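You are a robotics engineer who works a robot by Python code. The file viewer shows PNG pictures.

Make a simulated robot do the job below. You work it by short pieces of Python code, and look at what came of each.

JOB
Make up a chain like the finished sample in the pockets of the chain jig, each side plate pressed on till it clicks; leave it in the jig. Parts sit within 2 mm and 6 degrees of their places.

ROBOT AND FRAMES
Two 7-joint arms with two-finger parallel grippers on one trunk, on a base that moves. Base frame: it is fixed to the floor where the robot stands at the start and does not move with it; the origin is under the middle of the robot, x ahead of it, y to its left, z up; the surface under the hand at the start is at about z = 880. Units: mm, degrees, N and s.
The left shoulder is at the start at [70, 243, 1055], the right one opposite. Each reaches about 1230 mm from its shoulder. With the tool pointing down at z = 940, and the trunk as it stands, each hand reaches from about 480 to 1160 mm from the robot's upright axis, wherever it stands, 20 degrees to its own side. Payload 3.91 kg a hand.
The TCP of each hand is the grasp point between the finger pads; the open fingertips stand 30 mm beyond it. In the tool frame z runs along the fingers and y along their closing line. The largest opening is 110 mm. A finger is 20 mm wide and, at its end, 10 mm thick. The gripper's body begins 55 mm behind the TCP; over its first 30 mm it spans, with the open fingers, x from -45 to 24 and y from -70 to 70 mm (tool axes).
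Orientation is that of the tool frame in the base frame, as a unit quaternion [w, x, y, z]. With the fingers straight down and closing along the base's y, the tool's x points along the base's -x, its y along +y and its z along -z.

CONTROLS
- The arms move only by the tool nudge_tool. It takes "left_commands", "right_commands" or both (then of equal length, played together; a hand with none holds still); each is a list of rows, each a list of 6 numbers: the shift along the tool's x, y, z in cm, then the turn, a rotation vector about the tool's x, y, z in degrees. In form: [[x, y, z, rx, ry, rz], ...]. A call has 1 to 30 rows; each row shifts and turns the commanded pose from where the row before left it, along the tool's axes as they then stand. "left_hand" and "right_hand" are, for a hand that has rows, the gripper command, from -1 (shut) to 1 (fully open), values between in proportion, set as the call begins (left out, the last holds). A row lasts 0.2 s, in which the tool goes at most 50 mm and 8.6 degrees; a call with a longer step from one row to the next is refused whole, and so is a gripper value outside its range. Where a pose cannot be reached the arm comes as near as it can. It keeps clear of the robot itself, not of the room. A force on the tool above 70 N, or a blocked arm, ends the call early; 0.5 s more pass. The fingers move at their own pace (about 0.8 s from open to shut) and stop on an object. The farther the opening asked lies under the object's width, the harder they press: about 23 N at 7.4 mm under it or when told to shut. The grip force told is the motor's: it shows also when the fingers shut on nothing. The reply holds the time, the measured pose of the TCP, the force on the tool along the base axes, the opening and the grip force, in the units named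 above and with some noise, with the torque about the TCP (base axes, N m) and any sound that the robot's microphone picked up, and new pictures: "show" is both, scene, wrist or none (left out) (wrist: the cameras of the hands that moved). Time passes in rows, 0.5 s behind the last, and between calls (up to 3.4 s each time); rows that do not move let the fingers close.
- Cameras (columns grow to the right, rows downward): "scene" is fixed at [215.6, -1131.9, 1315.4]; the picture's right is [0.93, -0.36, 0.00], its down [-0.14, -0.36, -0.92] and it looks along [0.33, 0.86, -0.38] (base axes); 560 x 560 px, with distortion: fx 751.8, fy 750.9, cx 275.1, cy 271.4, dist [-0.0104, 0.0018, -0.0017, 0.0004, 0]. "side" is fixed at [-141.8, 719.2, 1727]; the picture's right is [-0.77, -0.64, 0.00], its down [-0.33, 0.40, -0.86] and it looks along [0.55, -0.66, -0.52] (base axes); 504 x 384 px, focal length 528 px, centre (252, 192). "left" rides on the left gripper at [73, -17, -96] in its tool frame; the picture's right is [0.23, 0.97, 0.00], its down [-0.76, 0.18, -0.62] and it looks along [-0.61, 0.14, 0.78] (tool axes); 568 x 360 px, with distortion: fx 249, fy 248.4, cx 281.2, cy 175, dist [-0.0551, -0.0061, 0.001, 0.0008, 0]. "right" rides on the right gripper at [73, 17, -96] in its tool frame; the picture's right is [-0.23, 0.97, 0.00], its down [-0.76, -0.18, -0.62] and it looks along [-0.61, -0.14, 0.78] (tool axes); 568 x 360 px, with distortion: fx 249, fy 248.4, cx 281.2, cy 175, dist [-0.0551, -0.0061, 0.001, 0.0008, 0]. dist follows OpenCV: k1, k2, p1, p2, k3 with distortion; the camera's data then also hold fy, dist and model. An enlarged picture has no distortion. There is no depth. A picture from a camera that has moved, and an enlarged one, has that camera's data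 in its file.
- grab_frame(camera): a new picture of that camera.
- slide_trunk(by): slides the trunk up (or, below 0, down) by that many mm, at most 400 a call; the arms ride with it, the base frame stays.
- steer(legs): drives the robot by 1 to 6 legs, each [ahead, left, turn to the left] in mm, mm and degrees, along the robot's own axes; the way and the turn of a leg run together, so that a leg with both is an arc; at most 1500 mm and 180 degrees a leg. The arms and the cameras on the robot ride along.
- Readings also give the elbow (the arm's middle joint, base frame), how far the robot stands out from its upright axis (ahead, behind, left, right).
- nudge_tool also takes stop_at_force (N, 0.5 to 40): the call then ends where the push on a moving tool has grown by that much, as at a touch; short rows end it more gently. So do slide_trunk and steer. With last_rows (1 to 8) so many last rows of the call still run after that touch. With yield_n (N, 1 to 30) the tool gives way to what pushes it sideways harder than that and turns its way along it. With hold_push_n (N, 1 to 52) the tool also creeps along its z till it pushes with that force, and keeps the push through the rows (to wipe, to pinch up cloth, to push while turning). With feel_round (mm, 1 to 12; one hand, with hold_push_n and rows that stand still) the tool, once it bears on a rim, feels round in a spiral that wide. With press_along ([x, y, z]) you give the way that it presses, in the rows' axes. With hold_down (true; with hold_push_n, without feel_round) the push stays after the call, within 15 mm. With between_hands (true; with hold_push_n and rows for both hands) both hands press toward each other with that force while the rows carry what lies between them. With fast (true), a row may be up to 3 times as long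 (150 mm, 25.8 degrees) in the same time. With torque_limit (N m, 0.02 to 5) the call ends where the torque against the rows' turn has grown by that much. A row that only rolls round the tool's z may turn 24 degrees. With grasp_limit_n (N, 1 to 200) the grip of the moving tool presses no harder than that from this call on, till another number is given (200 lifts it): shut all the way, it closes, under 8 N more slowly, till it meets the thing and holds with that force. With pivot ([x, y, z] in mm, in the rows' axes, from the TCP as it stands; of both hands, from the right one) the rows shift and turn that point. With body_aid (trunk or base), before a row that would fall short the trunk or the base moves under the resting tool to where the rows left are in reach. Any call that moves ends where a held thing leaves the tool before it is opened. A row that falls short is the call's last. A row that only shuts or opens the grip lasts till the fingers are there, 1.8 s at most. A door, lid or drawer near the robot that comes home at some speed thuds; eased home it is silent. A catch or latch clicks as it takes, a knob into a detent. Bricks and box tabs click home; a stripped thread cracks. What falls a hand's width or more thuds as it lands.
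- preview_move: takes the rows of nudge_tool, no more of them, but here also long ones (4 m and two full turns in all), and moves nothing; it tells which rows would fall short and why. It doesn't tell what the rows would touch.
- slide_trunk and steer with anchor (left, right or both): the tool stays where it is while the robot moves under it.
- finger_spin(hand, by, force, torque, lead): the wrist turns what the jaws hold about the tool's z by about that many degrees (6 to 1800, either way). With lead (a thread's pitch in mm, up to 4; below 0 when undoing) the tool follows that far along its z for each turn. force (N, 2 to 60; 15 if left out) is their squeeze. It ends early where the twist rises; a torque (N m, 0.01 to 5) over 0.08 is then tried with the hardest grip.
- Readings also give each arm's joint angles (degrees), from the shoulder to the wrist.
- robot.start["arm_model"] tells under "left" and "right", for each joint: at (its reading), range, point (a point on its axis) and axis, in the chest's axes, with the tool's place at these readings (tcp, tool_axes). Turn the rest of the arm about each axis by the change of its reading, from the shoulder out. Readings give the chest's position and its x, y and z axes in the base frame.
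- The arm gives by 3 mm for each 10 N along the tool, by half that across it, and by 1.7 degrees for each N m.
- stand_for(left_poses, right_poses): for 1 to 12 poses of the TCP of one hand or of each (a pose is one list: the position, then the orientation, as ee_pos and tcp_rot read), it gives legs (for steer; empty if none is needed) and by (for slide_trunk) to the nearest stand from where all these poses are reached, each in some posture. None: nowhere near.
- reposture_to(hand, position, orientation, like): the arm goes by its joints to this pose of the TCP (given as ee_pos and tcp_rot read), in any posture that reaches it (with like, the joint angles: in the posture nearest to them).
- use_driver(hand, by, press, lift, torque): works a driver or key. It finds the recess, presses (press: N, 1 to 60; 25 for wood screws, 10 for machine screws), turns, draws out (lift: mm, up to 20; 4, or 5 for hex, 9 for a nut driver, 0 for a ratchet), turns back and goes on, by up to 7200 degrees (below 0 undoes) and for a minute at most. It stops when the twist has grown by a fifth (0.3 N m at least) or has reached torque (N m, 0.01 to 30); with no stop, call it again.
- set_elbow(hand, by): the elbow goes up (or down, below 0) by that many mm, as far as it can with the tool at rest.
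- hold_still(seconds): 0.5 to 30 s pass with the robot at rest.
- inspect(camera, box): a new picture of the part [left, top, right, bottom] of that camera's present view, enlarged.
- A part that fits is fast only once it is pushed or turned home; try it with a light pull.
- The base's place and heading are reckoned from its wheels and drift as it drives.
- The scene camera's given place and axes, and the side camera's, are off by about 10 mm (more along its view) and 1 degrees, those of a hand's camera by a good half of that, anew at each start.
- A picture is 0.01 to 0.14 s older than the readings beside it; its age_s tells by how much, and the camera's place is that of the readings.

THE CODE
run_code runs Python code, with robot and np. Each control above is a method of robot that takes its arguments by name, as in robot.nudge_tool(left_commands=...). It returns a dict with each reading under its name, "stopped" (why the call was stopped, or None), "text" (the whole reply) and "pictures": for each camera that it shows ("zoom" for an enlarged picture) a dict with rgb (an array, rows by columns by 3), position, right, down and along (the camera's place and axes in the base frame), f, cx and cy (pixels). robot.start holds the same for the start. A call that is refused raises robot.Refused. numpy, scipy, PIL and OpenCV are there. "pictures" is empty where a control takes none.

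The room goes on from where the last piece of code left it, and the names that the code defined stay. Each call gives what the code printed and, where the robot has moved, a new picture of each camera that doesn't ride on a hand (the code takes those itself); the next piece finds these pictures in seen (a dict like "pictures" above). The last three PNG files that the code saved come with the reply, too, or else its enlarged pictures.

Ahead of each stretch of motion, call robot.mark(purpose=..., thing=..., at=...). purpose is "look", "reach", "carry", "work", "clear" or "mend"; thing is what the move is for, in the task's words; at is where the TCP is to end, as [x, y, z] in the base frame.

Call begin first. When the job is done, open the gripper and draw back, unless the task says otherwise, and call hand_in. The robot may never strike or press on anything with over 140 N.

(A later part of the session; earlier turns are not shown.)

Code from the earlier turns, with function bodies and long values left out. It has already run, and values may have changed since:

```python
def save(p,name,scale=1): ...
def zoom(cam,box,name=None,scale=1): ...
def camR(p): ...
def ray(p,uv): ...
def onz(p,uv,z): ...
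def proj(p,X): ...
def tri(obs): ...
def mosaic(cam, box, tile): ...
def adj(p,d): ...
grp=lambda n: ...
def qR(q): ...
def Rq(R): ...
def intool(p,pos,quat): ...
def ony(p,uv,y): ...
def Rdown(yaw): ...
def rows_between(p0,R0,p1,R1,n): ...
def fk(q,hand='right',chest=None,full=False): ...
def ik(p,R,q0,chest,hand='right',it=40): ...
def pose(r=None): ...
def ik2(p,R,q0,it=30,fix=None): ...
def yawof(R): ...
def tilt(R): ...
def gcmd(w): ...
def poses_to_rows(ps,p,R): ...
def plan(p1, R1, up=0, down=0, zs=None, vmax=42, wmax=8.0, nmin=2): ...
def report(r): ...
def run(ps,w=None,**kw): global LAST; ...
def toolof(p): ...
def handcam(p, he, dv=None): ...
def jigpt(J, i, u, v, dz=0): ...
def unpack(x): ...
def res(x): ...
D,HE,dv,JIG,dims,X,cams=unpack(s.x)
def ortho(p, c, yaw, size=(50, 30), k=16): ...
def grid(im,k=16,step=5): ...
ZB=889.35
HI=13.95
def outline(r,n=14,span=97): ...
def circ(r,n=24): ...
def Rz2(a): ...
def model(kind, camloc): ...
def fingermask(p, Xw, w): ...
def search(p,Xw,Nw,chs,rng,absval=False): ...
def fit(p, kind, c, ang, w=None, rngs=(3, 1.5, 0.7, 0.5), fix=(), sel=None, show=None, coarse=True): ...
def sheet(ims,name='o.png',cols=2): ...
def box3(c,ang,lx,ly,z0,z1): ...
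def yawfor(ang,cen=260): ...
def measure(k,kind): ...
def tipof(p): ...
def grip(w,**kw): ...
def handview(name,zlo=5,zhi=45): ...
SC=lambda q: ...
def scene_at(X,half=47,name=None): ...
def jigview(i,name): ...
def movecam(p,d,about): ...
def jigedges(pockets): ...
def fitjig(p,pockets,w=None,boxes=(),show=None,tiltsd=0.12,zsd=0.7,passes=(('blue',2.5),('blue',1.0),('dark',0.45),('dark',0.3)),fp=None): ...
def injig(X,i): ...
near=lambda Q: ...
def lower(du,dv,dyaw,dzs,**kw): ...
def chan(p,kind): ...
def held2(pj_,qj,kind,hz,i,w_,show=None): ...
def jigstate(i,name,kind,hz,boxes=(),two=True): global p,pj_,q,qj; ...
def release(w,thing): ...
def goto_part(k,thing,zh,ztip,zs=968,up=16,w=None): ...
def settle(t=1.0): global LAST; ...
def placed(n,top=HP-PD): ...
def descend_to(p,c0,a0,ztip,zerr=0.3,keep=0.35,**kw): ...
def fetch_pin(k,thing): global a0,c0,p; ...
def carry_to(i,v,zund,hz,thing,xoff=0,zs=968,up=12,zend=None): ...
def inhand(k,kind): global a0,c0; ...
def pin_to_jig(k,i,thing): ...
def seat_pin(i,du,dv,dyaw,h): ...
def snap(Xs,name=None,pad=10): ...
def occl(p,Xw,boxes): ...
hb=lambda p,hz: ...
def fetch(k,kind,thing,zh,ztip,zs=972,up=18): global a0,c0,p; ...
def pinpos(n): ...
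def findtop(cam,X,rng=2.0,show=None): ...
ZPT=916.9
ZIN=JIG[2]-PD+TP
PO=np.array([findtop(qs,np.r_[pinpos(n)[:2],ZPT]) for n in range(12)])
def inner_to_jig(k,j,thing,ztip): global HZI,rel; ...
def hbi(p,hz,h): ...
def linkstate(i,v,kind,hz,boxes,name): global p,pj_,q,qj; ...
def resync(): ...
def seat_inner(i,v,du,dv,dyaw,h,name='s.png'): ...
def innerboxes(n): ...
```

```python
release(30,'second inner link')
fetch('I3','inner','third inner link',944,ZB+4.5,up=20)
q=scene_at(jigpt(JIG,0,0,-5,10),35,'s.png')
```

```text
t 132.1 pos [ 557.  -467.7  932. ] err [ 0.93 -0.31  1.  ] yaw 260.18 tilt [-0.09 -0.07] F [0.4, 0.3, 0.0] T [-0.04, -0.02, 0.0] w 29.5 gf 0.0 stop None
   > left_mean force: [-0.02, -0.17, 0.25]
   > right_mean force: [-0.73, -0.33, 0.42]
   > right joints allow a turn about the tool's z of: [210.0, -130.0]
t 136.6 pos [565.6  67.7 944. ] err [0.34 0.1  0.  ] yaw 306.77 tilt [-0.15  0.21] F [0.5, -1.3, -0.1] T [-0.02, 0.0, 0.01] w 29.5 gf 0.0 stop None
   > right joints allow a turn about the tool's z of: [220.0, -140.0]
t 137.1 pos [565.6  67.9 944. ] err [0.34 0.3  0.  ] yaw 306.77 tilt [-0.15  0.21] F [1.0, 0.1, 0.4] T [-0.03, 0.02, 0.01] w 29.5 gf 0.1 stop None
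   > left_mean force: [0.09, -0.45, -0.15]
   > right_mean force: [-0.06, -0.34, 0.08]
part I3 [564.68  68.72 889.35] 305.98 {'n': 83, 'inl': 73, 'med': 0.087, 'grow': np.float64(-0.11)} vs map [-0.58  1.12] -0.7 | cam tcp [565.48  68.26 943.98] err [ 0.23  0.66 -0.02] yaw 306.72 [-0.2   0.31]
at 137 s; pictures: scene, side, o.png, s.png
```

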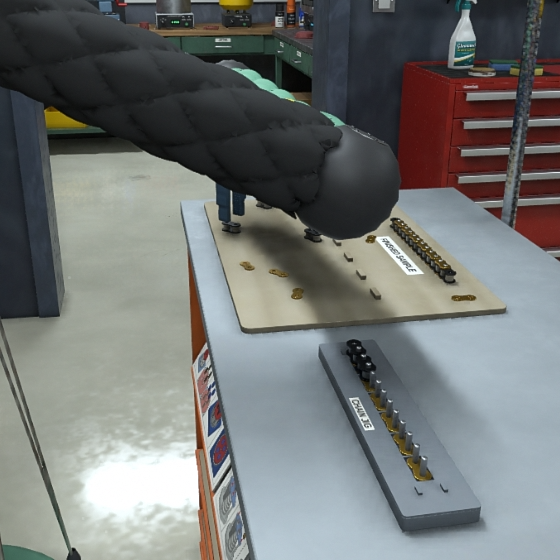

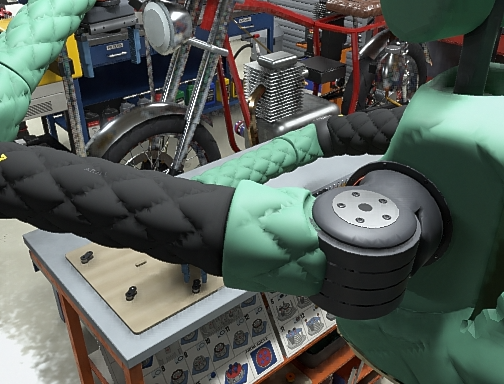

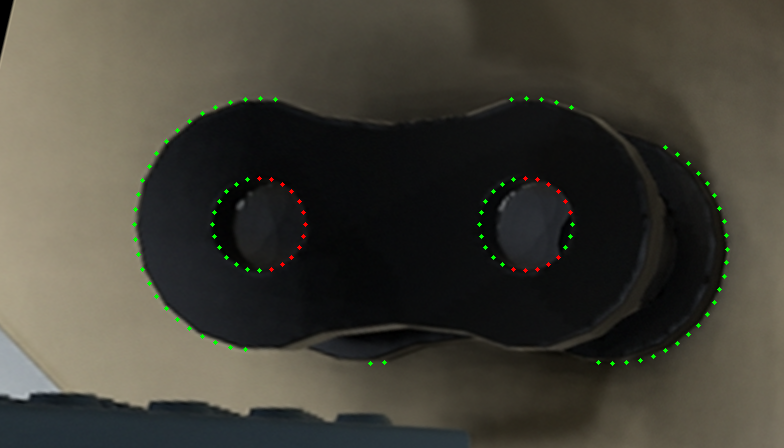

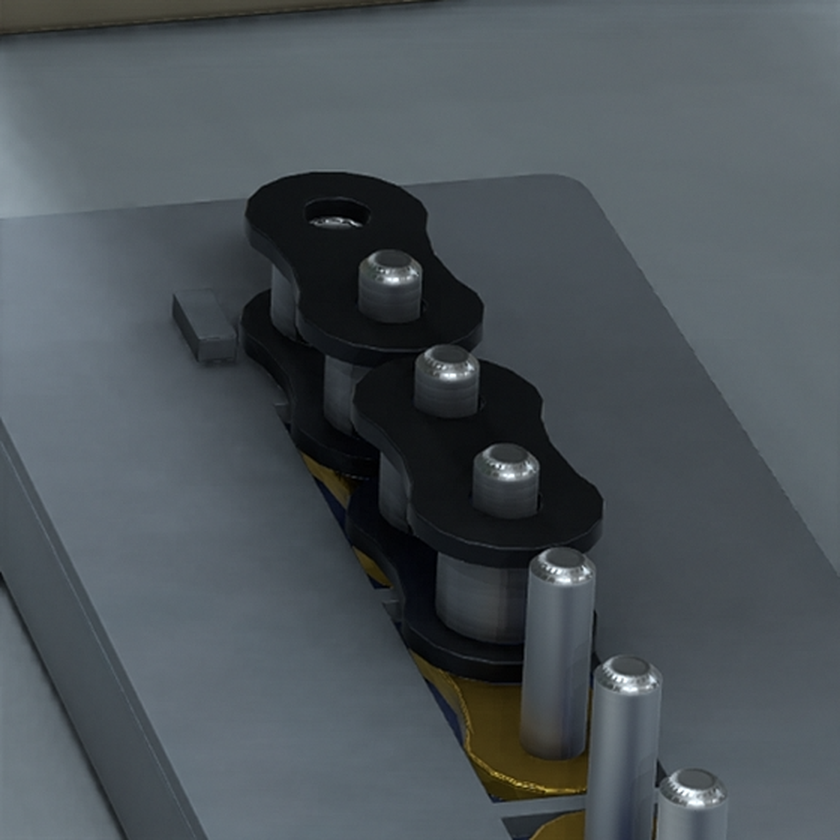

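```python
def pins_now(ns,show=None):
    out=[]
    for n in ns:
        X=np.r_[pinpos(n)[:2],ZPT]; q_=movecam(scene_at(X),np.array([0.15,0,0,0,0,0]),X); out.append(findtop(q_,X,show=show))
    print('pins',ns,np.array(out).tolist()); return np.array(out)
pn=pins_now([3,4])
inner_to_jig('I3',2,'third inner link onto pins 4 and 5',ZB+4.5)
out=linkstate(2,19.05,'inner',HZI,placed(6)+innerboxes(2),'jI2')
```

```text
pins [3, 4] [[-0.2999999999999985, 0.30000000000000204], [1.7763568394002505e-15, 0.2500000000000018]]
t 138.3 pos [562.9  67.4 923. ] err [-1.73 -1.03 -0.55] yaw 306.25 tilt [-0.31  0.16] F [0.2, 0.7, -0.2] T [-0.01, 0.0, -0.02] w 29.5 gf 0.0 stop None
   > right joints allow a turn about the tool's z of: [220.0, -140.0]
t 138.8 pos [562.6  67.4 923.5] err [-2.03 -1.03 -0.05] yaw 306.36 tilt [ 0.1  -0.05] F [0.5, 0.5, 0.7] T [0.01, -0.03, 0.03] w 17.8 gf 23.0 stop None
   > left_mean force: [-0.08, 0.15, -0.02]
   > right_mean force: [-0.25, -0.27, 0.11]
   > right joints allow a turn about the tool's z of: [220.0, -140.0]
in hand [-0.32  0.15 33.79] {'n': 29, 'inl': 21, 'med': 0.066, 'grow': np.float64(-0.05)}
t 143.6 pos [ 549.8 -508.   961.3] err [ 0.18 -2.43 -0.75] yaw 260.02 tilt [ 0.16 -0.01] F [0.1, 0.1, -0.1] T [-0.01, 0.0, -0.01] w 17.8 gf 23.0 stop None
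   > right joints allow a turn about the tool's z of: [210.0, -130.0]
t 144.9 pos [ 550.9 -506.6  953.2] err [ 1.28 -1.03 -0.4 ] yaw 260.02 tilt [ 0.16 -0.01] F [0.3, -0.9, -1.3] T [0.0, 0.0, 0.01] w 17.8 gf 22.8 stop None
   > right joints allow a turn about the tool's z of: [210.0, -130.0]
t 145.4 pos [ 551.  -506.7  953.3] err [ 1.38 -1.13 -0.3 ] yaw 260.02 tilt [ 0.16 -0.01] F [0.7, -0.6, 0.1] T [0.01, -0.01, 0.02] w 17.8 gf 23.0 stop None
   > left_mean force: [-0.21, 0.06, 0.22]
   > right_mean force: [0.07, -0.02, -0.09]
{'n': 72, 'med': 0.024, 'd': [0.09, 1.31, 0.63, -0.01, 0.0, -0.09], 'grow': 0.08} 
 tip in jig [ 0.05 -1.04 26.61] minus cmd [ 0.95 -0.47  0.76] dyaw -0.03 [0.32 0.24]
    {'n': 36, 'inl': 24, 'med': 0.081, 'grow': np.float64(-0.1)} [ 0.03 -0.61 22.47] in tool [-0.41  0.04 34.15]
    {'n': 43, 'inl': 39, 'med': 0.064, 'grow': np.float64(-0.13)} [ 0.02 -0.9  22.47] in tool [-0.12  0.05 34.14]
  two-view: hz 34.39 hand [ 0.07 -0.49 22.23] scene [ 0.16 -0.51 22.23]  pin top 19.16137000812978
at 145 s; pictures: scene, side, h.png, o.png
```

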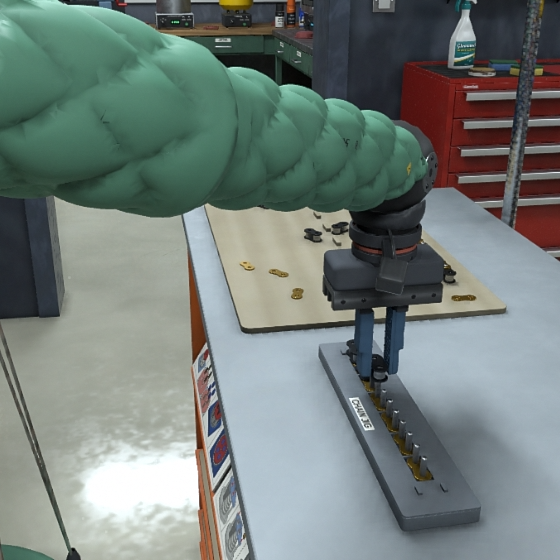

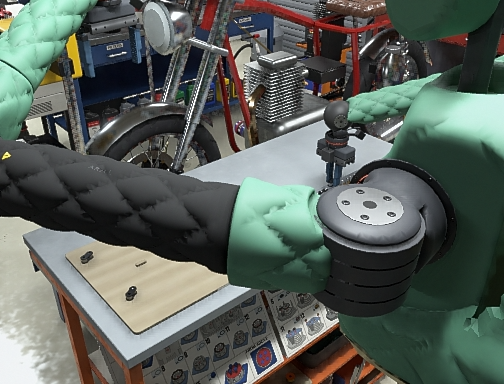

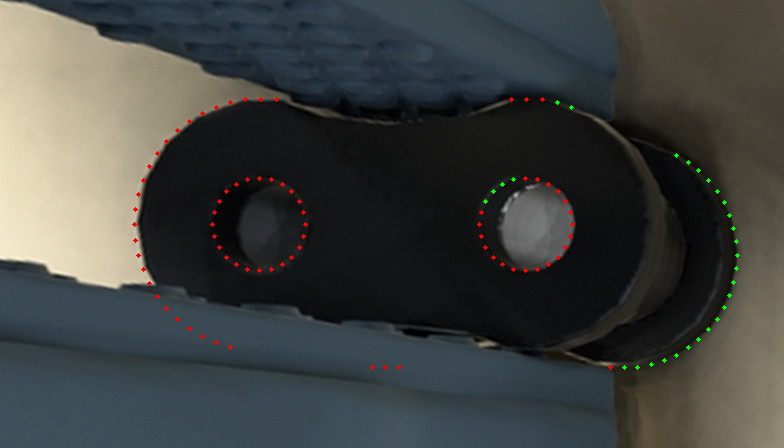

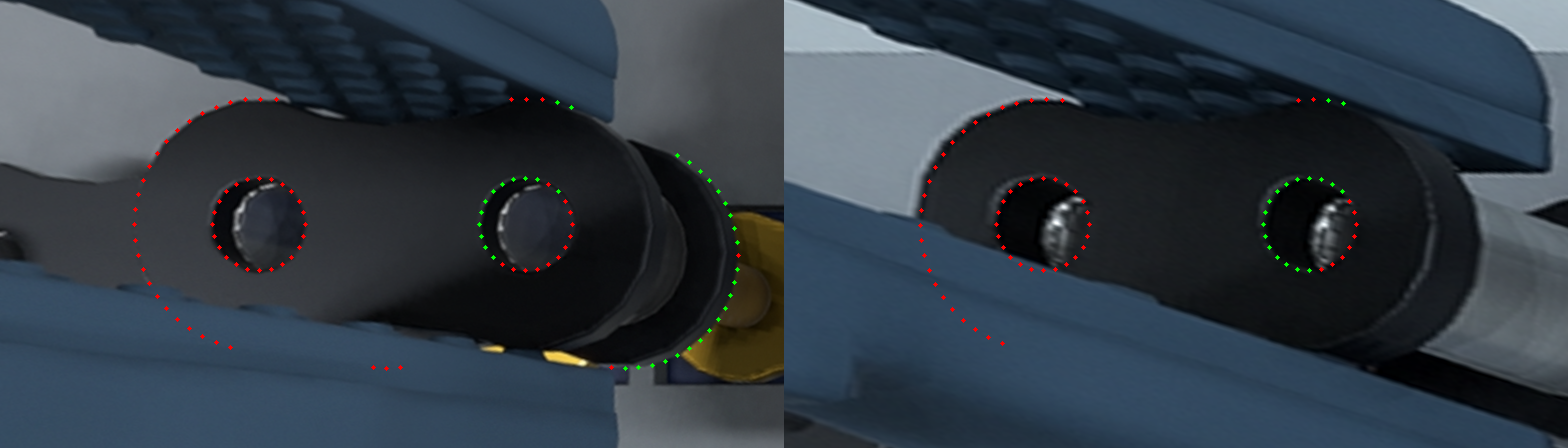

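```python
seat_inner(2,19.05,-0.25,0.1,0,22.3)
```

```text
t 148.0 pos [ 550.4 -504.8  931.6] err [1.01 0.63 0.9 ] yaw 260.02 tilt [ 0.07 -0.09] F [-1.4, 0.6, 2.3] T [-0.02, 0.01, 0.03] w 17.8 gf 22.8 stop None
   > left_mean force: [0.3, 0.42, -0.31]
   > right_mean force: [-0.71, -0.14, 1.33]
   > right joints allow a turn about the tool's z of: [210.0, -130.0]
at 148 s; pictures: scene, side, s.png
```

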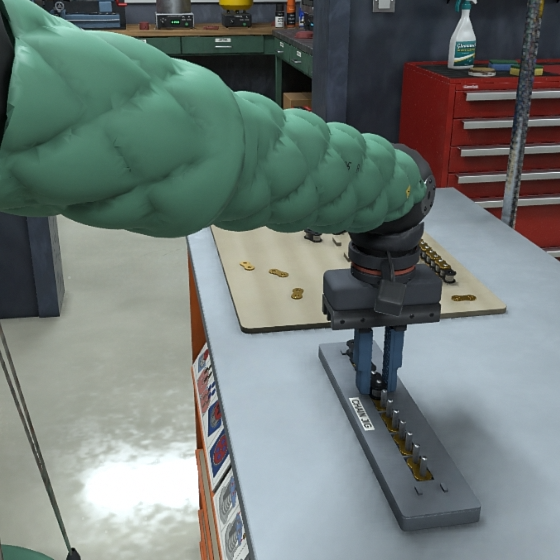

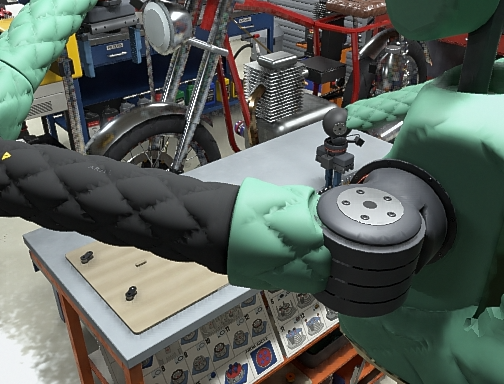

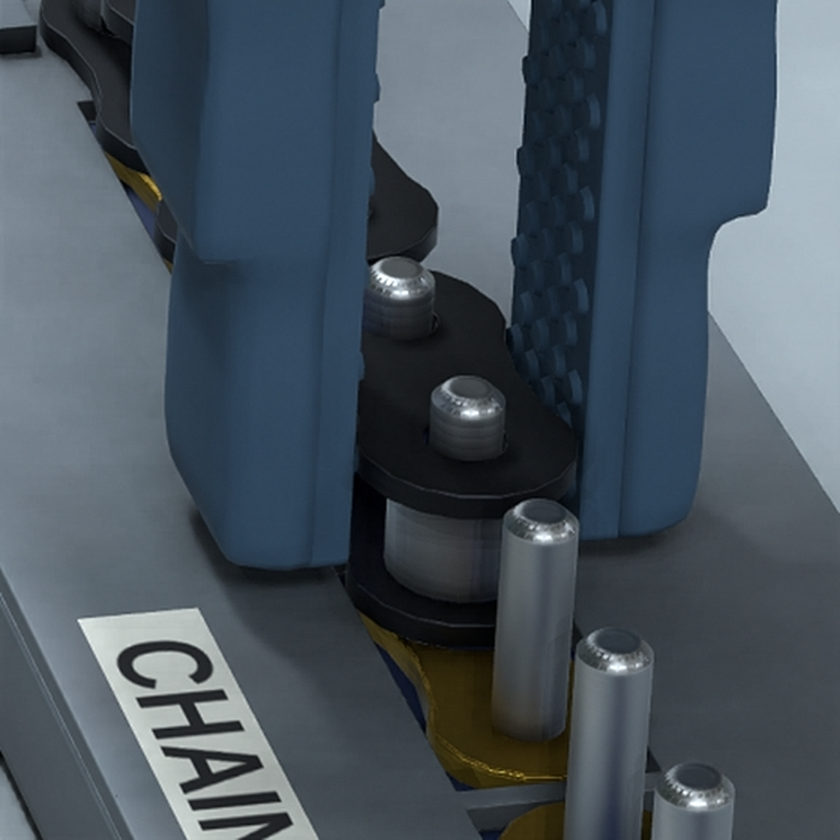

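```python
release(30,'third inner link')
fetch('I5','inner','fourth inner link',944,ZB+4.5,up=20)
pn=pins_now([5,6])
```

```text
t 149.0 pos [ 549.4 -505.7  931.1] err [ 0.01 -0.27  0.4 ] yaw 260.18 tilt [0. 0.] F [-0.1, 0.0, 0.1] T [0.0, 0.0, 0.02] w 29.4 gf 0.0 stop None
   > left_mean force: [0.12, 0.05, 0.12]
   > right_mean force: [-0.42, 0.16, 0.63]
   > right joints allow a turn about the tool's z of: [210.0, -130.0]
t 153.6 pos [684.1 -19.8 942.9] err [ 1.64 -1.25 -1.1 ] yaw 288.80 tilt [-0.09  0.07] F [0.7, -0.5, -0.4] T [-0.02, -0.04, 0.0] w 29.4 gf 0.1 stop None
   > right joints allow a turn about the tool's z of: [220.0, -140.0]
t 154.1 pos [683.8 -19.6 944.3] err [ 1.34 -1.05  0.3 ] yaw 288.80 tilt [-0.09  0.07] F [-1.0, -0.2, 0.1] T [-0.03, 0.01, 0.0] w 29.4 gf 0.1 stop None
   > left_mean force: [-0.02, -0.21, -0.04]
   > right_mean force: [0.07, -0.23, -0.03]
part I5 [681.38 -18.73 889.35] 288.68 {'n': 98, 'inl': 86, 'med': 0.114, 'grow': np.float64(-0.1)} vs map [-1.08 -0.17] -0.1 | cam tcp [683.68 -19.64 944.34] err [ 1.22 -1.08  0.34] yaw 288.80 [-0.04  0.05]
pins [5, 6] [[0.3500000000000023, 0.30000000000000204], [-1.0499999999999992, -2.0]]
at 154 s; pictures: scene, side, o.png
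```

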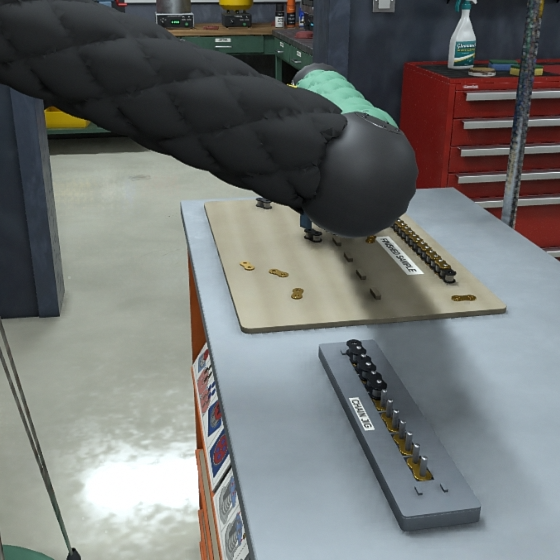

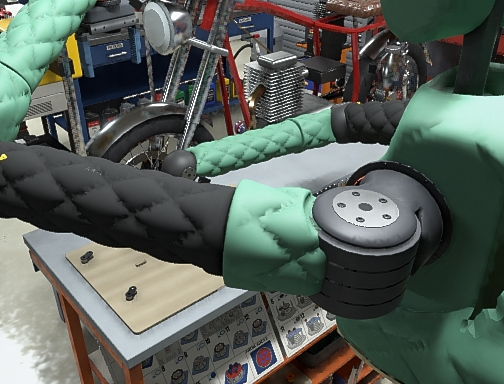

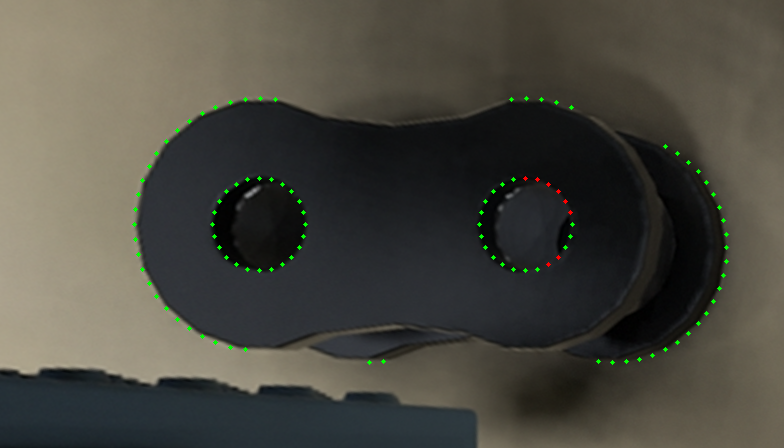

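```python
sh=[]; pn=pins_now([5,6,7,8,9,10,11],sh); sheet(sh,cols=4)
q=scene_at(jigpt(JIG,3,0,10,10),40,'s.png')
```

```text
pins [5, 6, 7, 8, 9, 10, 11] [[0.3500000000000023, 0.30000000000000204], [-1.0499999999999992, -2.0], [1.7763568394002505e-15, 1.7763568394002505e-15], [-0.7499999999999989, -2.0], [-0.6999999999999988, -2.0], [0.6000000000000023, 1.7763568394002505e-15], [0.6000000000000023, 0.10000000000000187]]
at 154 s; pictures: o.png, s.png
```

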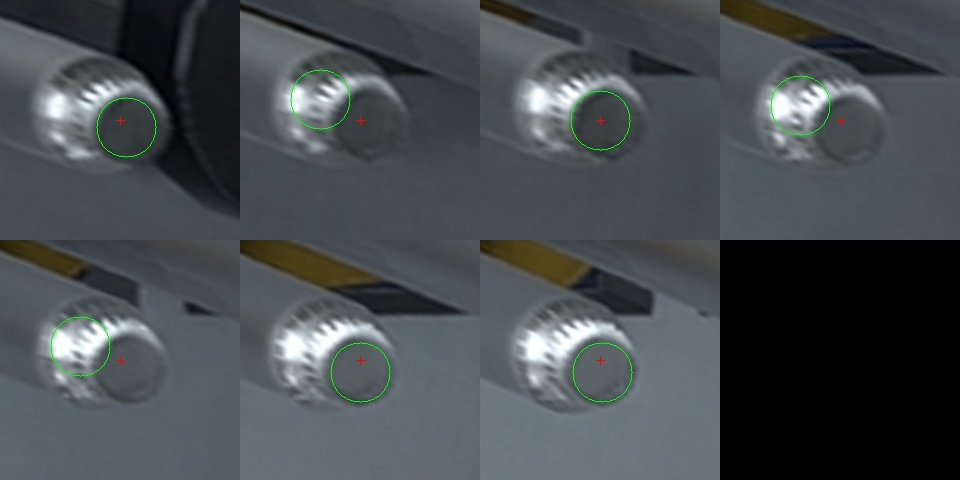

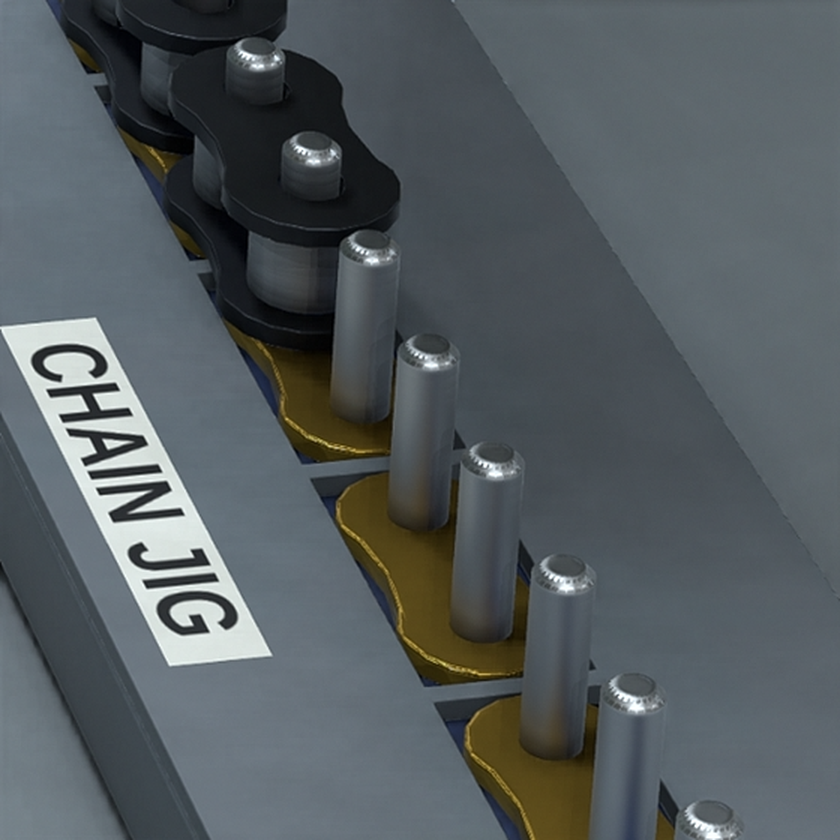

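```python
_ft=findtop
def findtop(cam,X,rng=0.9,show=None): return _ft(cam,X,rng,show)
pn=pins_now([5,6])
inner_to_jig('I5',3,'fourth inner link onto pins 6 and 7',ZB+4.5)
out=linkstate(3,19.05,'inner',HZI,placed(6)+innerboxes(3),'jI3')
```

```text
pins [5, 6] [[0.3500000000000011, 0.250000000000001], [-0.09999999999999931, 7.771561172376096e-16]]
t 155.2 pos [681.8 -19.2 924.1] err [ 0.84 -0.84  0.55] yaw 288.80 tilt [-0.09  0.07] F [-0.2, 0.1, 0.5] T [-0.02, 0.02, 0.0] w 29.4 gf 0.0 stop None
   > right joints allow a turn about the tool's z of: [220.0, -140.0]
t 155.8 pos [681.9 -18.9 923.7] err [ 0.94 -0.54  0.15] yaw 288.80 tilt [-0.16 -0.03] F [0.4, -0.1, -0.1] T [0.0, 0.01, 0.0] w 17.6 gf 22.8 stop None
   > left_mean force: [0.01, 0.11, -0.04]
   > right_mean force: [-0.11, 0.03, 0.03]
   > right joints allow a turn about the tool's z of: [220.0, -140.0]
in hand [-0.58  0.07 34.08] {'n': 36, 'inl': 28, 'med': 0.056, 'grow': np.float64(-0.06)}
t 160.2 pos [ 543.4 -543.9  960.8] err [ 0.4  -0.55 -1.39] yaw 260.18 tilt [-0.07  0.09] F [1.4, 0.6, 0.7] T [-0.02, -0.01, 0.0] w 17.6 gf 22.8 stop None
   > right joints allow a turn about the tool's z of: [210.0, -120.0]
t 161.7 pos [ 542.9 -543.3  953.2] err [-0.1   0.05 -0.54] yaw 260.18 tilt [-0.07  0.09] F [-0.1, -0.5, -0.9] T [0.03, 0.02, 0.02] w 17.6 gf 22.9 stop None
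   > right joints allow a turn about the tool's z of: [210.0, -120.0]
t 162.2 pos [ 542.9 -543.3  953.3] err [-0.1   0.05 -0.44] yaw 260.18 tilt [-0.07  0.09] F [0.2, 0.2, -0.5] T [-0.02, 0.01, 0.01] w 17.6 gf 23.4 stop None
   > left_mean force: [-0.25, -0.2, -0.01]
   > right_mean force: [0.27, -0.01, -0.45]
{'n': 71, 'med': 0.021, 'd': [0.48, 0.87, -0.2, 0.0, 0.0, 0.01], 'grow': 0.08} 
 tip in jig [-0.04 -0.33 26.27] minus cmd [0.86 0.49 0.27] dyaw 0.12 [0.   0.21]
    {'n': 35, 'inl': 23, 'med': 0.078, 'grow': np.float64(-0.07)} [-0.    0.34 21.98] in tool [-0.66 -0.04 34.29]
    {'n': 43, 'inl': 40, 'med': 0.07, 'grow': np.float64(-0.13)} [-0.16 -0.21 21.98] in tool [-0.11  0.12 34.29]
  two-view: hz 34.84 hand [ 0.08  0.63 21.43] scene [ 0.15  0.64 21.43]  pin top 19.16137000812978
at 162 s; pictures: scene, side, h.png, o.png
```

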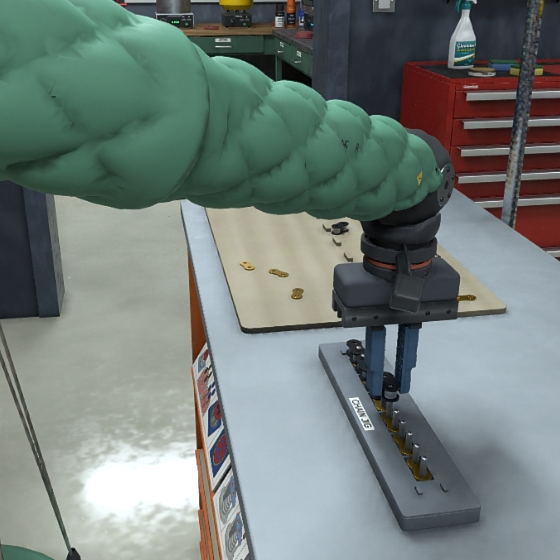

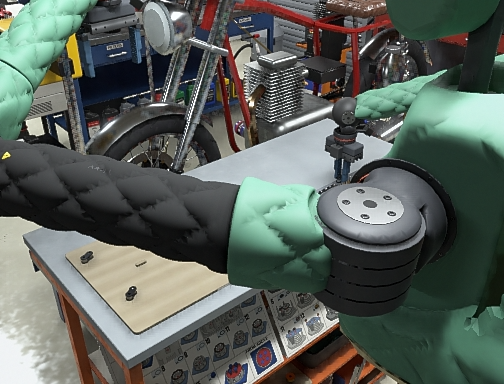

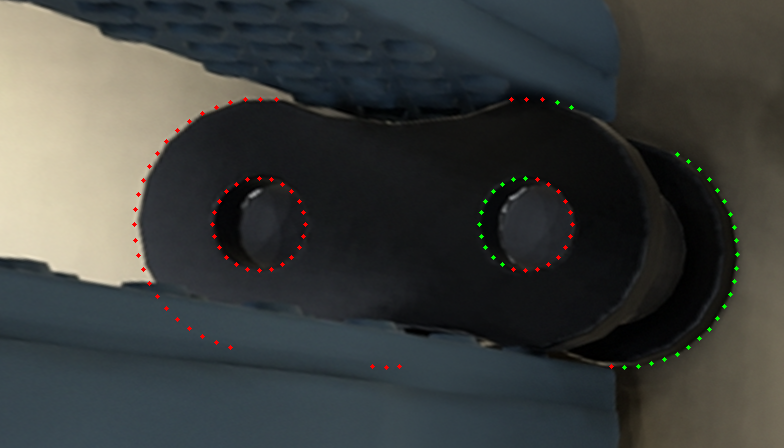

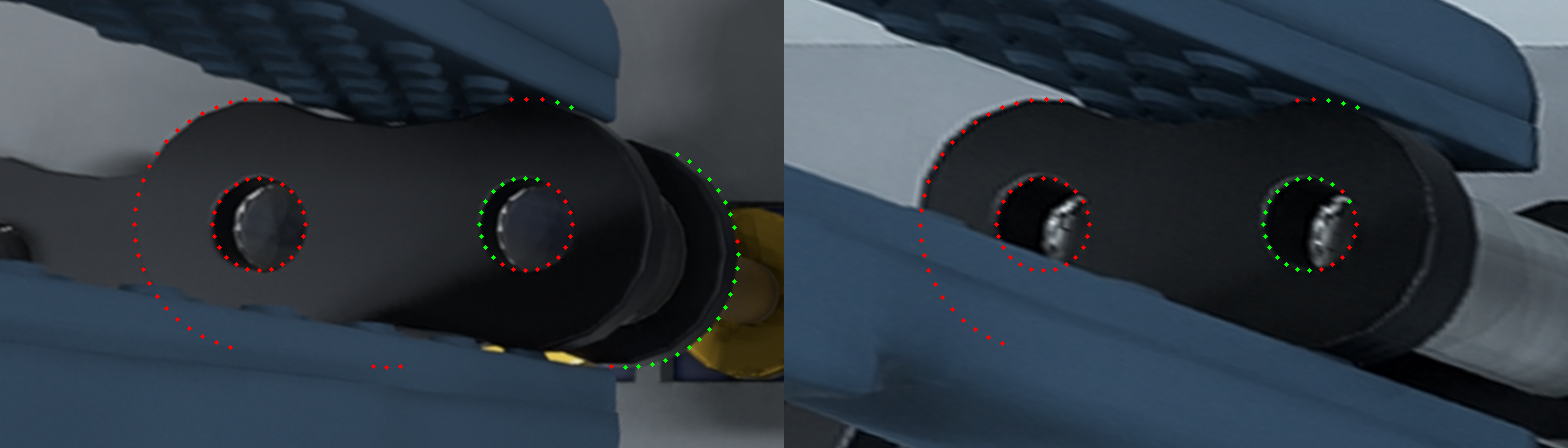

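```python
seat_inner(3,19.05,-0.1,-0.5,0,21.8)
```

```text
t 164.8 pos [ 543.8 -543.   930.9] err [ 0.99  0.83 -0.44] yaw 260.18 tilt [-0.07  0.09] F [-1.0, -0.7, 2.8] T [-0.02, 0.0, 0.01] w 17.6 gf 23.3 stop None
   > left_mean force: [-0.62, 0.27, -0.09]
   > right_mean force: [-0.11, -0.97, 2.11]
   > right joints allow a turn about the tool's z of: [210.0, -120.0]
at 165 s; pictures: scene, side, s.png
```

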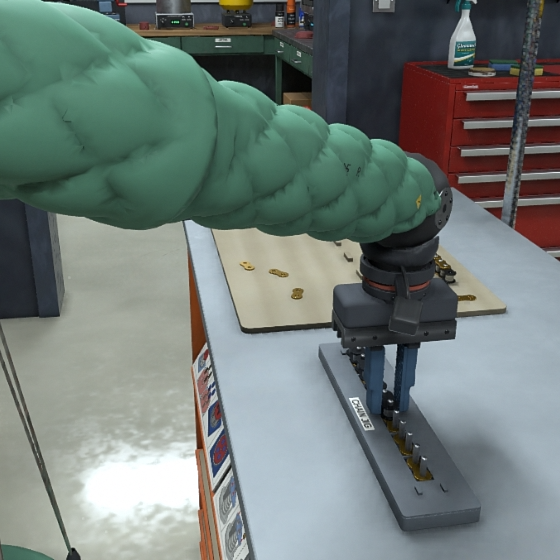

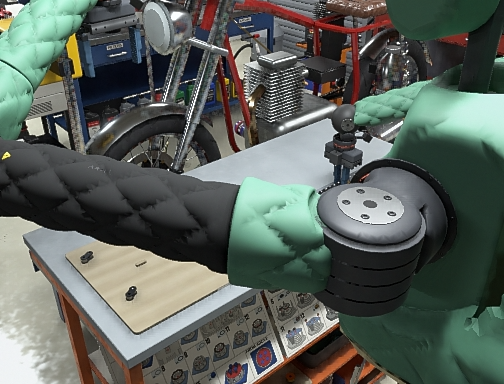

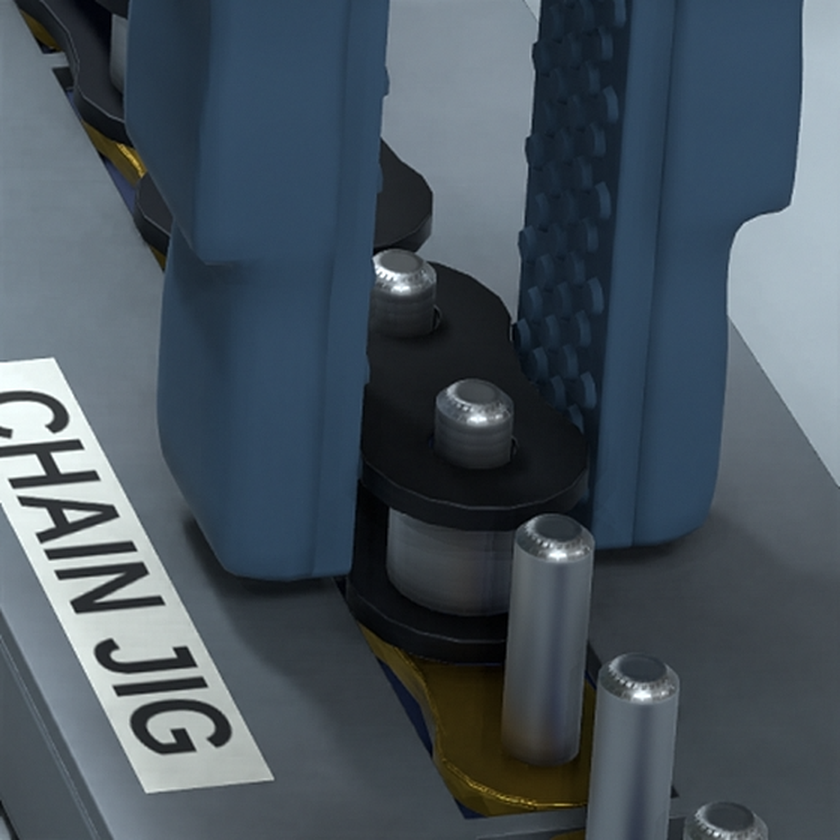

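```python
release(30,'fourth inner link')
fetch('I6','inner','fifth inner link',945,ZB+8.5,up=20)
pn=pins_now([7,8])
```

```text
t 165.8 pos [ 544.7 -544.7  931.7] err [ 1.89 -0.87  0.36] yaw 260.18 tilt [-0.15  0.18] F [0.4, -0.4, -0.8] T [0.0, 0.01, -0.05] w 29.6 gf 0.0 stop None
   > left_mean force: [-0.25, 0.22, 0.12]
   > right_mean force: [0.09, 0.16, 0.61]
   > right joints allow a turn about the tool's z of: [210.0, -120.0]
t 170.5 pos [739.7  -2.3 944.5] err [-0.93 -1.94 -0.5 ] yaw 206.60 tilt [0.22 0.05] F [0.0, -0.2, -0.5] T [0.0, -0.03, 0.01] w 29.6 gf 0.1 stop None
   > right joints allow a turn about the tool's z of: [140.0, -220.0]
t 171.0 pos [739.7  -2.1 944.5] err [-0.93 -1.74 -0.5 ] yaw 206.60 tilt [ 0.14 -0.09] F [-0.1, 0.1, -0.2] T [0.0, 0.01, -0.04] w 29.6 gf 0.1 stop None
   > left_mean force: [-0.12, -0.17, -0.11]
   > right_mean force: [-0.07, 0.15, 0.0]
part I6 [738.4   -0.29 889.35] 207.18 {'n': 90, 'inl': 82, 'med': 0.069, 'grow': np.float64(-0.11)} vs map [-2.23  0.06] 0.8 | cam tcp [739.23  -1.92 945.46] err [-1.4  -1.56  0.46] yaw 206.59 [ 0.28 -0.02]
pins [7, 8] [[0.30000000000000104, 7.771561172376096e-16], [0.30000000000000104, 0.10000000000000087]]
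at 171 s; pictures: scene, side, o.png
```

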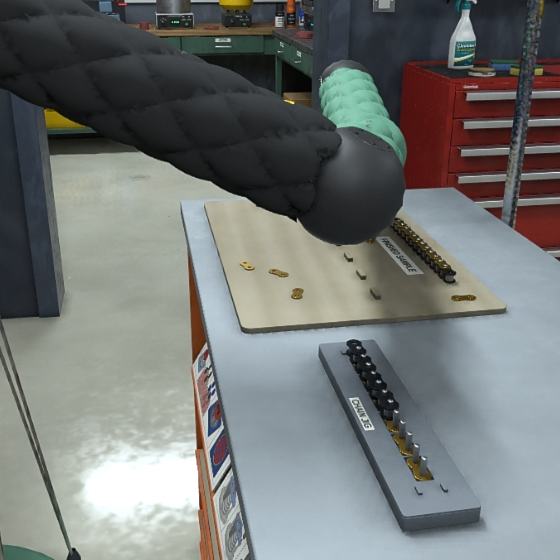

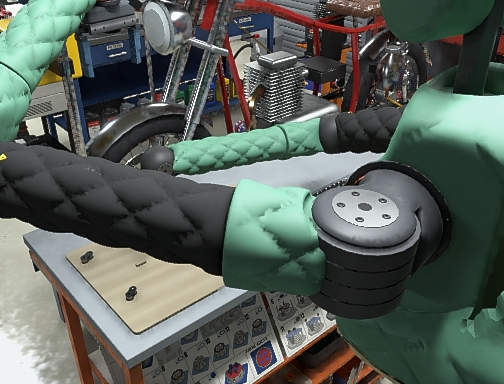

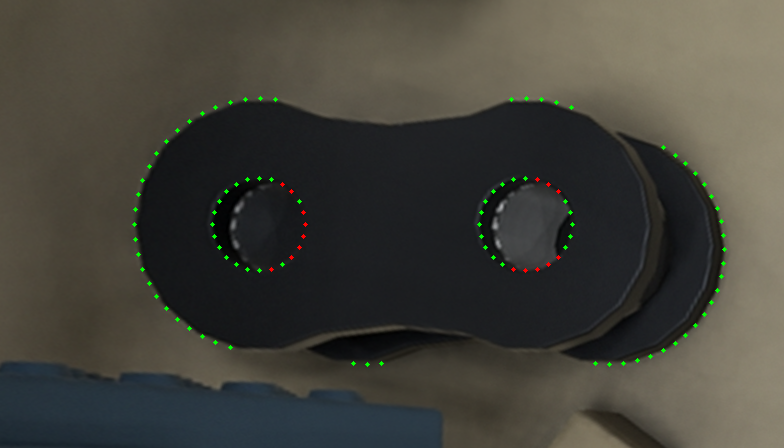

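```python
inner_to_jig('I6',4,'fifth inner link onto pins 8 and 9',ZB+8.5)
out=linkstate(4,19.05,'inner',HZI,placed(6)+innerboxes(4),'jI4')
```

```text
t 172.2 pos [737.1  -2.  927.7] err [-1.74 -2.26  0.15] yaw 207.18 tilt [0.11 0.03] F [-0.5, 0.0, -1.3] T [-0.02, -0.02, 0.0] w 29.6 gf 0.1 stop None
   > right joints allow a turn about the tool's z of: [150.0, -220.0]
t 173.0 pos [737.6  -0.5 927.3] err [-1.24 -0.76 -0.25] yaw 207.18 tilt [0.11 0.03] F [-0.2, -0.4, 0.1] T [-0.04, 0.0, -0.02] w 17.7 gf 23.4 stop None
   > left_mean force: [0.36, -0.11, 0.12]
   > right_mean force: [-0.01, 0.06, 0.18]
   > right joints allow a turn about the tool's z of: [150.0, -220.0]
in hand [-1.48 -0.19 38.97] {'n': 39, 'inl': 32, 'med': 0.053, 'grow': np.float64(-0.03)}
t 178.0 pos [ 537.  -581.9  966.2] err [ 0.74 -0.14 -0.44] yaw 260.02 tilt [-0.15  0.18] F [0.3, 0.3, 0.1] T [-0.01, 0.0, 0.01] w 17.7 gf 22.6 stop None
   > right joints allow a turn about the tool's z of: [220.0, -120.0]
t 179.6 pos [ 537.  -582.5  957.3] err [ 0.74 -0.74 -0.89] yaw 260.02 tilt [-0.15  0.18] F [0.3, 0.8, -0.9] T [-0.05, 0.02, -0.01] w 17.7 gf 22.7 stop None
   > right joints allow a turn about the tool's z of: [220.0, -120.0]
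t 180.1 pos [ 537.  -582.5  957.3] err [ 0.74 -0.74 -0.89] yaw 260.02 tilt [-0.15  0.18] F [0.8, -0.3, 0.5] T [-0.01, 0.03, -0.01] w 17.7 gf 23.6 stop None
   > left_mean force: [-0.21, -0.17, 0.15]
   > right_mean force: [0.2, 0.38, -0.44]
{'n': 75, 'med': 0.035, 'd': [0.84, 0.56, -0.5, -0.0, -0.0, -0.07], 'grow': 0.08} 
 tip in jig [ 0.72 -1.68 30.43] minus cmd [ 1.62  0.05 -0.01] dyaw -0.10 [0.   0.34]
    {'n': 38, 'inl': 26, 'med': 0.063, 'grow': np.float64(-0.09)} [ 0.92 -0.3  21.71] in tool [-1.33 -0.21 38.74]
    {'n': 42, 'inl': 38, 'med': 0.074, 'grow': np.float64(-0.11)} [ 0.82 -0.4  21.71] in tool [-1.23 -0.12 38.74]
  two-view: hz 38.85 hand [ 0.94 -0.24 21.59] scene [ 0.89 -0.23 21.59]  pin top 19.16137000812978
at 180 s; pictures: scene, side, h.png, o.png
```

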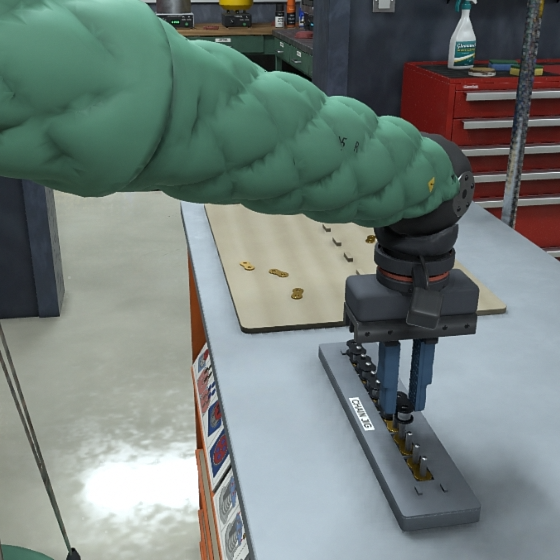

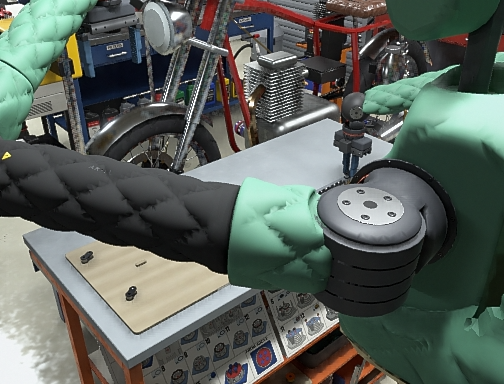

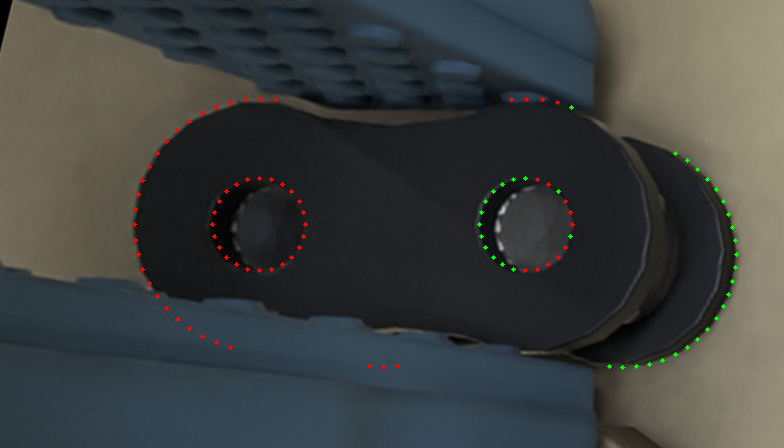

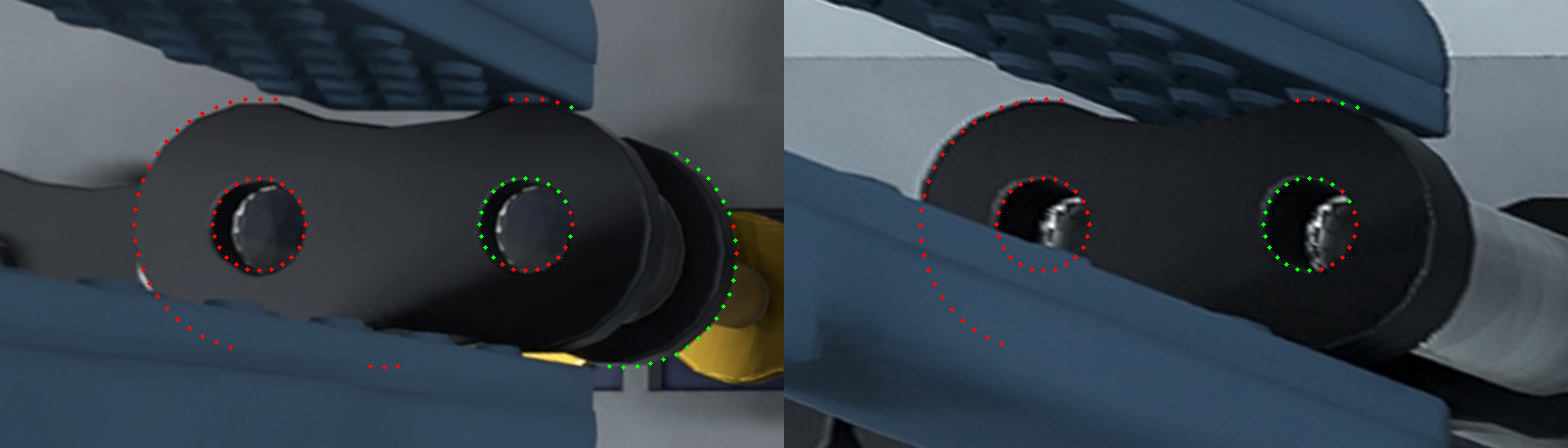

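```python
seat_inner(4,19.05,-0.5,-0.2,0.05,21.7)
```

```text
t 182.7 pos [ 536.2 -581.7  936.9] err [0.47 0.17 1.01] yaw 260.02 tilt [-0.15  0.18] F [-2.3, -0.3, 2.6] T [0.0, 0.07, 0.02] w 17.7 gf 23.0 stop None
   > left_mean force: [0.17, -0.11, 0.6]
   > right_mean force: [-1.53, -0.14, 2.15]
   > right joints allow a turn about the tool's z of: [220.0, -120.0]
at 183 s; pictures: scene, side, s.png
```

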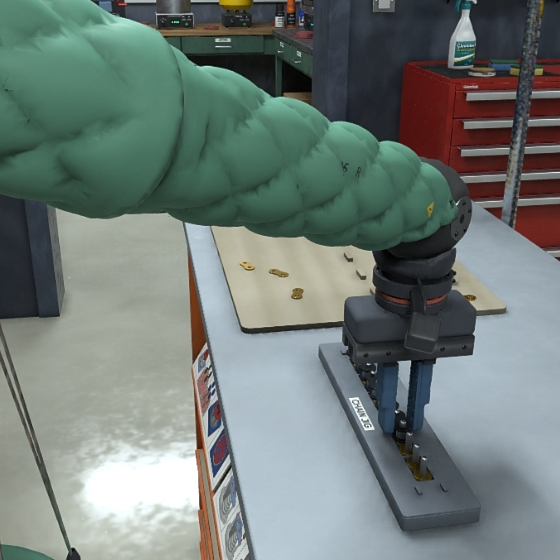

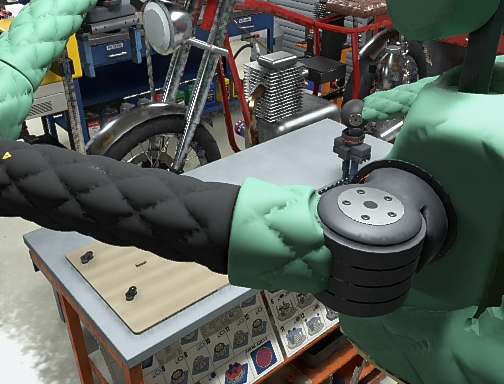

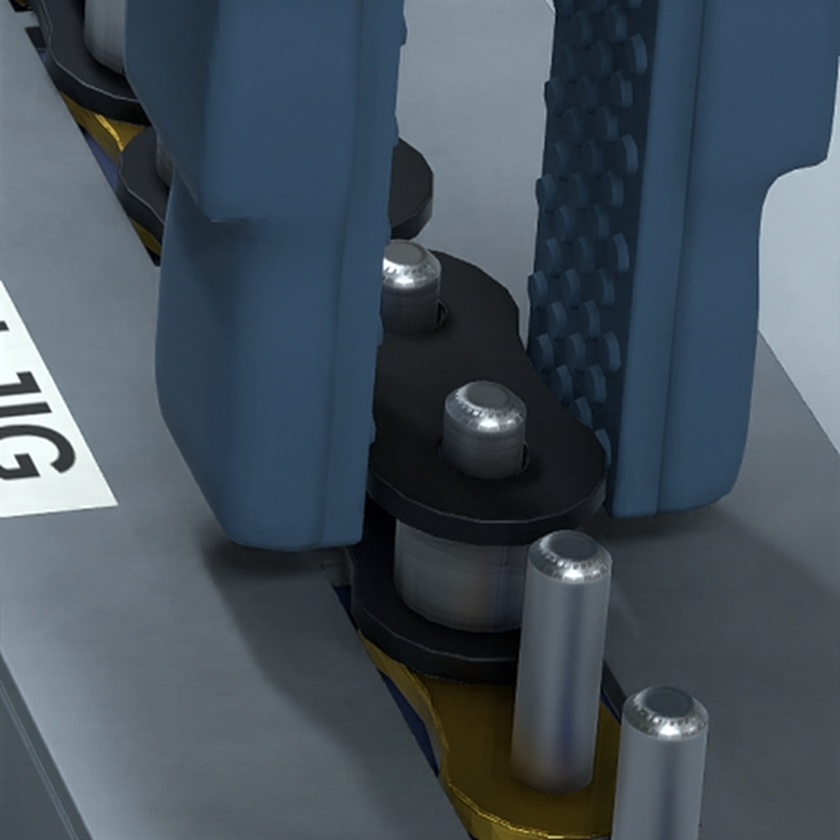

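```python
release(30,'fifth inner link')
fetch('I4','inner','sixth inner link',944,ZB+4.5,up=18)
pn=pins_now([9,10])
```

```text
t 183.8 pos [ 537.9 -582.8  936.6] err [ 2.17 -0.93  0.71] yaw 260.02 tilt [0.01 0.16] F [-0.4, -0.3, 0.1] T [0.03, -0.01, 0.03] w 29.6 gf 0.0 stop None
   > left_mean force: [-0.15, -0.27, 0.38]
   > right_mean force: [-0.75, 0.05, 0.7]
   > right joints allow a turn about the tool's z of: [220.0, -120.0]
t 189.5 pos [665.1 182.7 944.3] err [0.73 0.99 0.3 ] yaw 295.48 tilt [ 0.07 -0.32] F [0.7, 0.4, 0.8] T [0.02, -0.02, 0.03] w 29.6 gf 0.1 stop None
   > right joints allow a turn about the tool's z of: [220.0, -140.0]
t 190.1 pos [665.1 183.  944.3] err [0.73 1.29 0.3 ] yaw 295.48 tilt [ 0.07 -0.32] F [0.2, -0.3, -0.1] T [0.03, -0.01, -0.03] w 29.6 gf 0.0 stop None
   > left_mean force: [-0.01, -0.18, 0.2]
   > right_mean force: [0.14, -0.07, 0.07]
part I4 [663.65 181.82 889.35] 295.18 {'n': 95, 'inl': 87, 'med': 0.069, 'grow': np.float64(-0.07)} vs map [-0.72  0.11] 0.1 | cam tcp [664.73 181.62 944.48] err [ 0.36 -0.09  0.48] yaw 295.47 [ 0.06 -0.13]
pins [9, 10] [[0.4500000000000012, -0.04999999999999927], [0.6000000000000013, 7.771561172376096e-16]]
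at 190 s; pictures: scene, side, o.png
```

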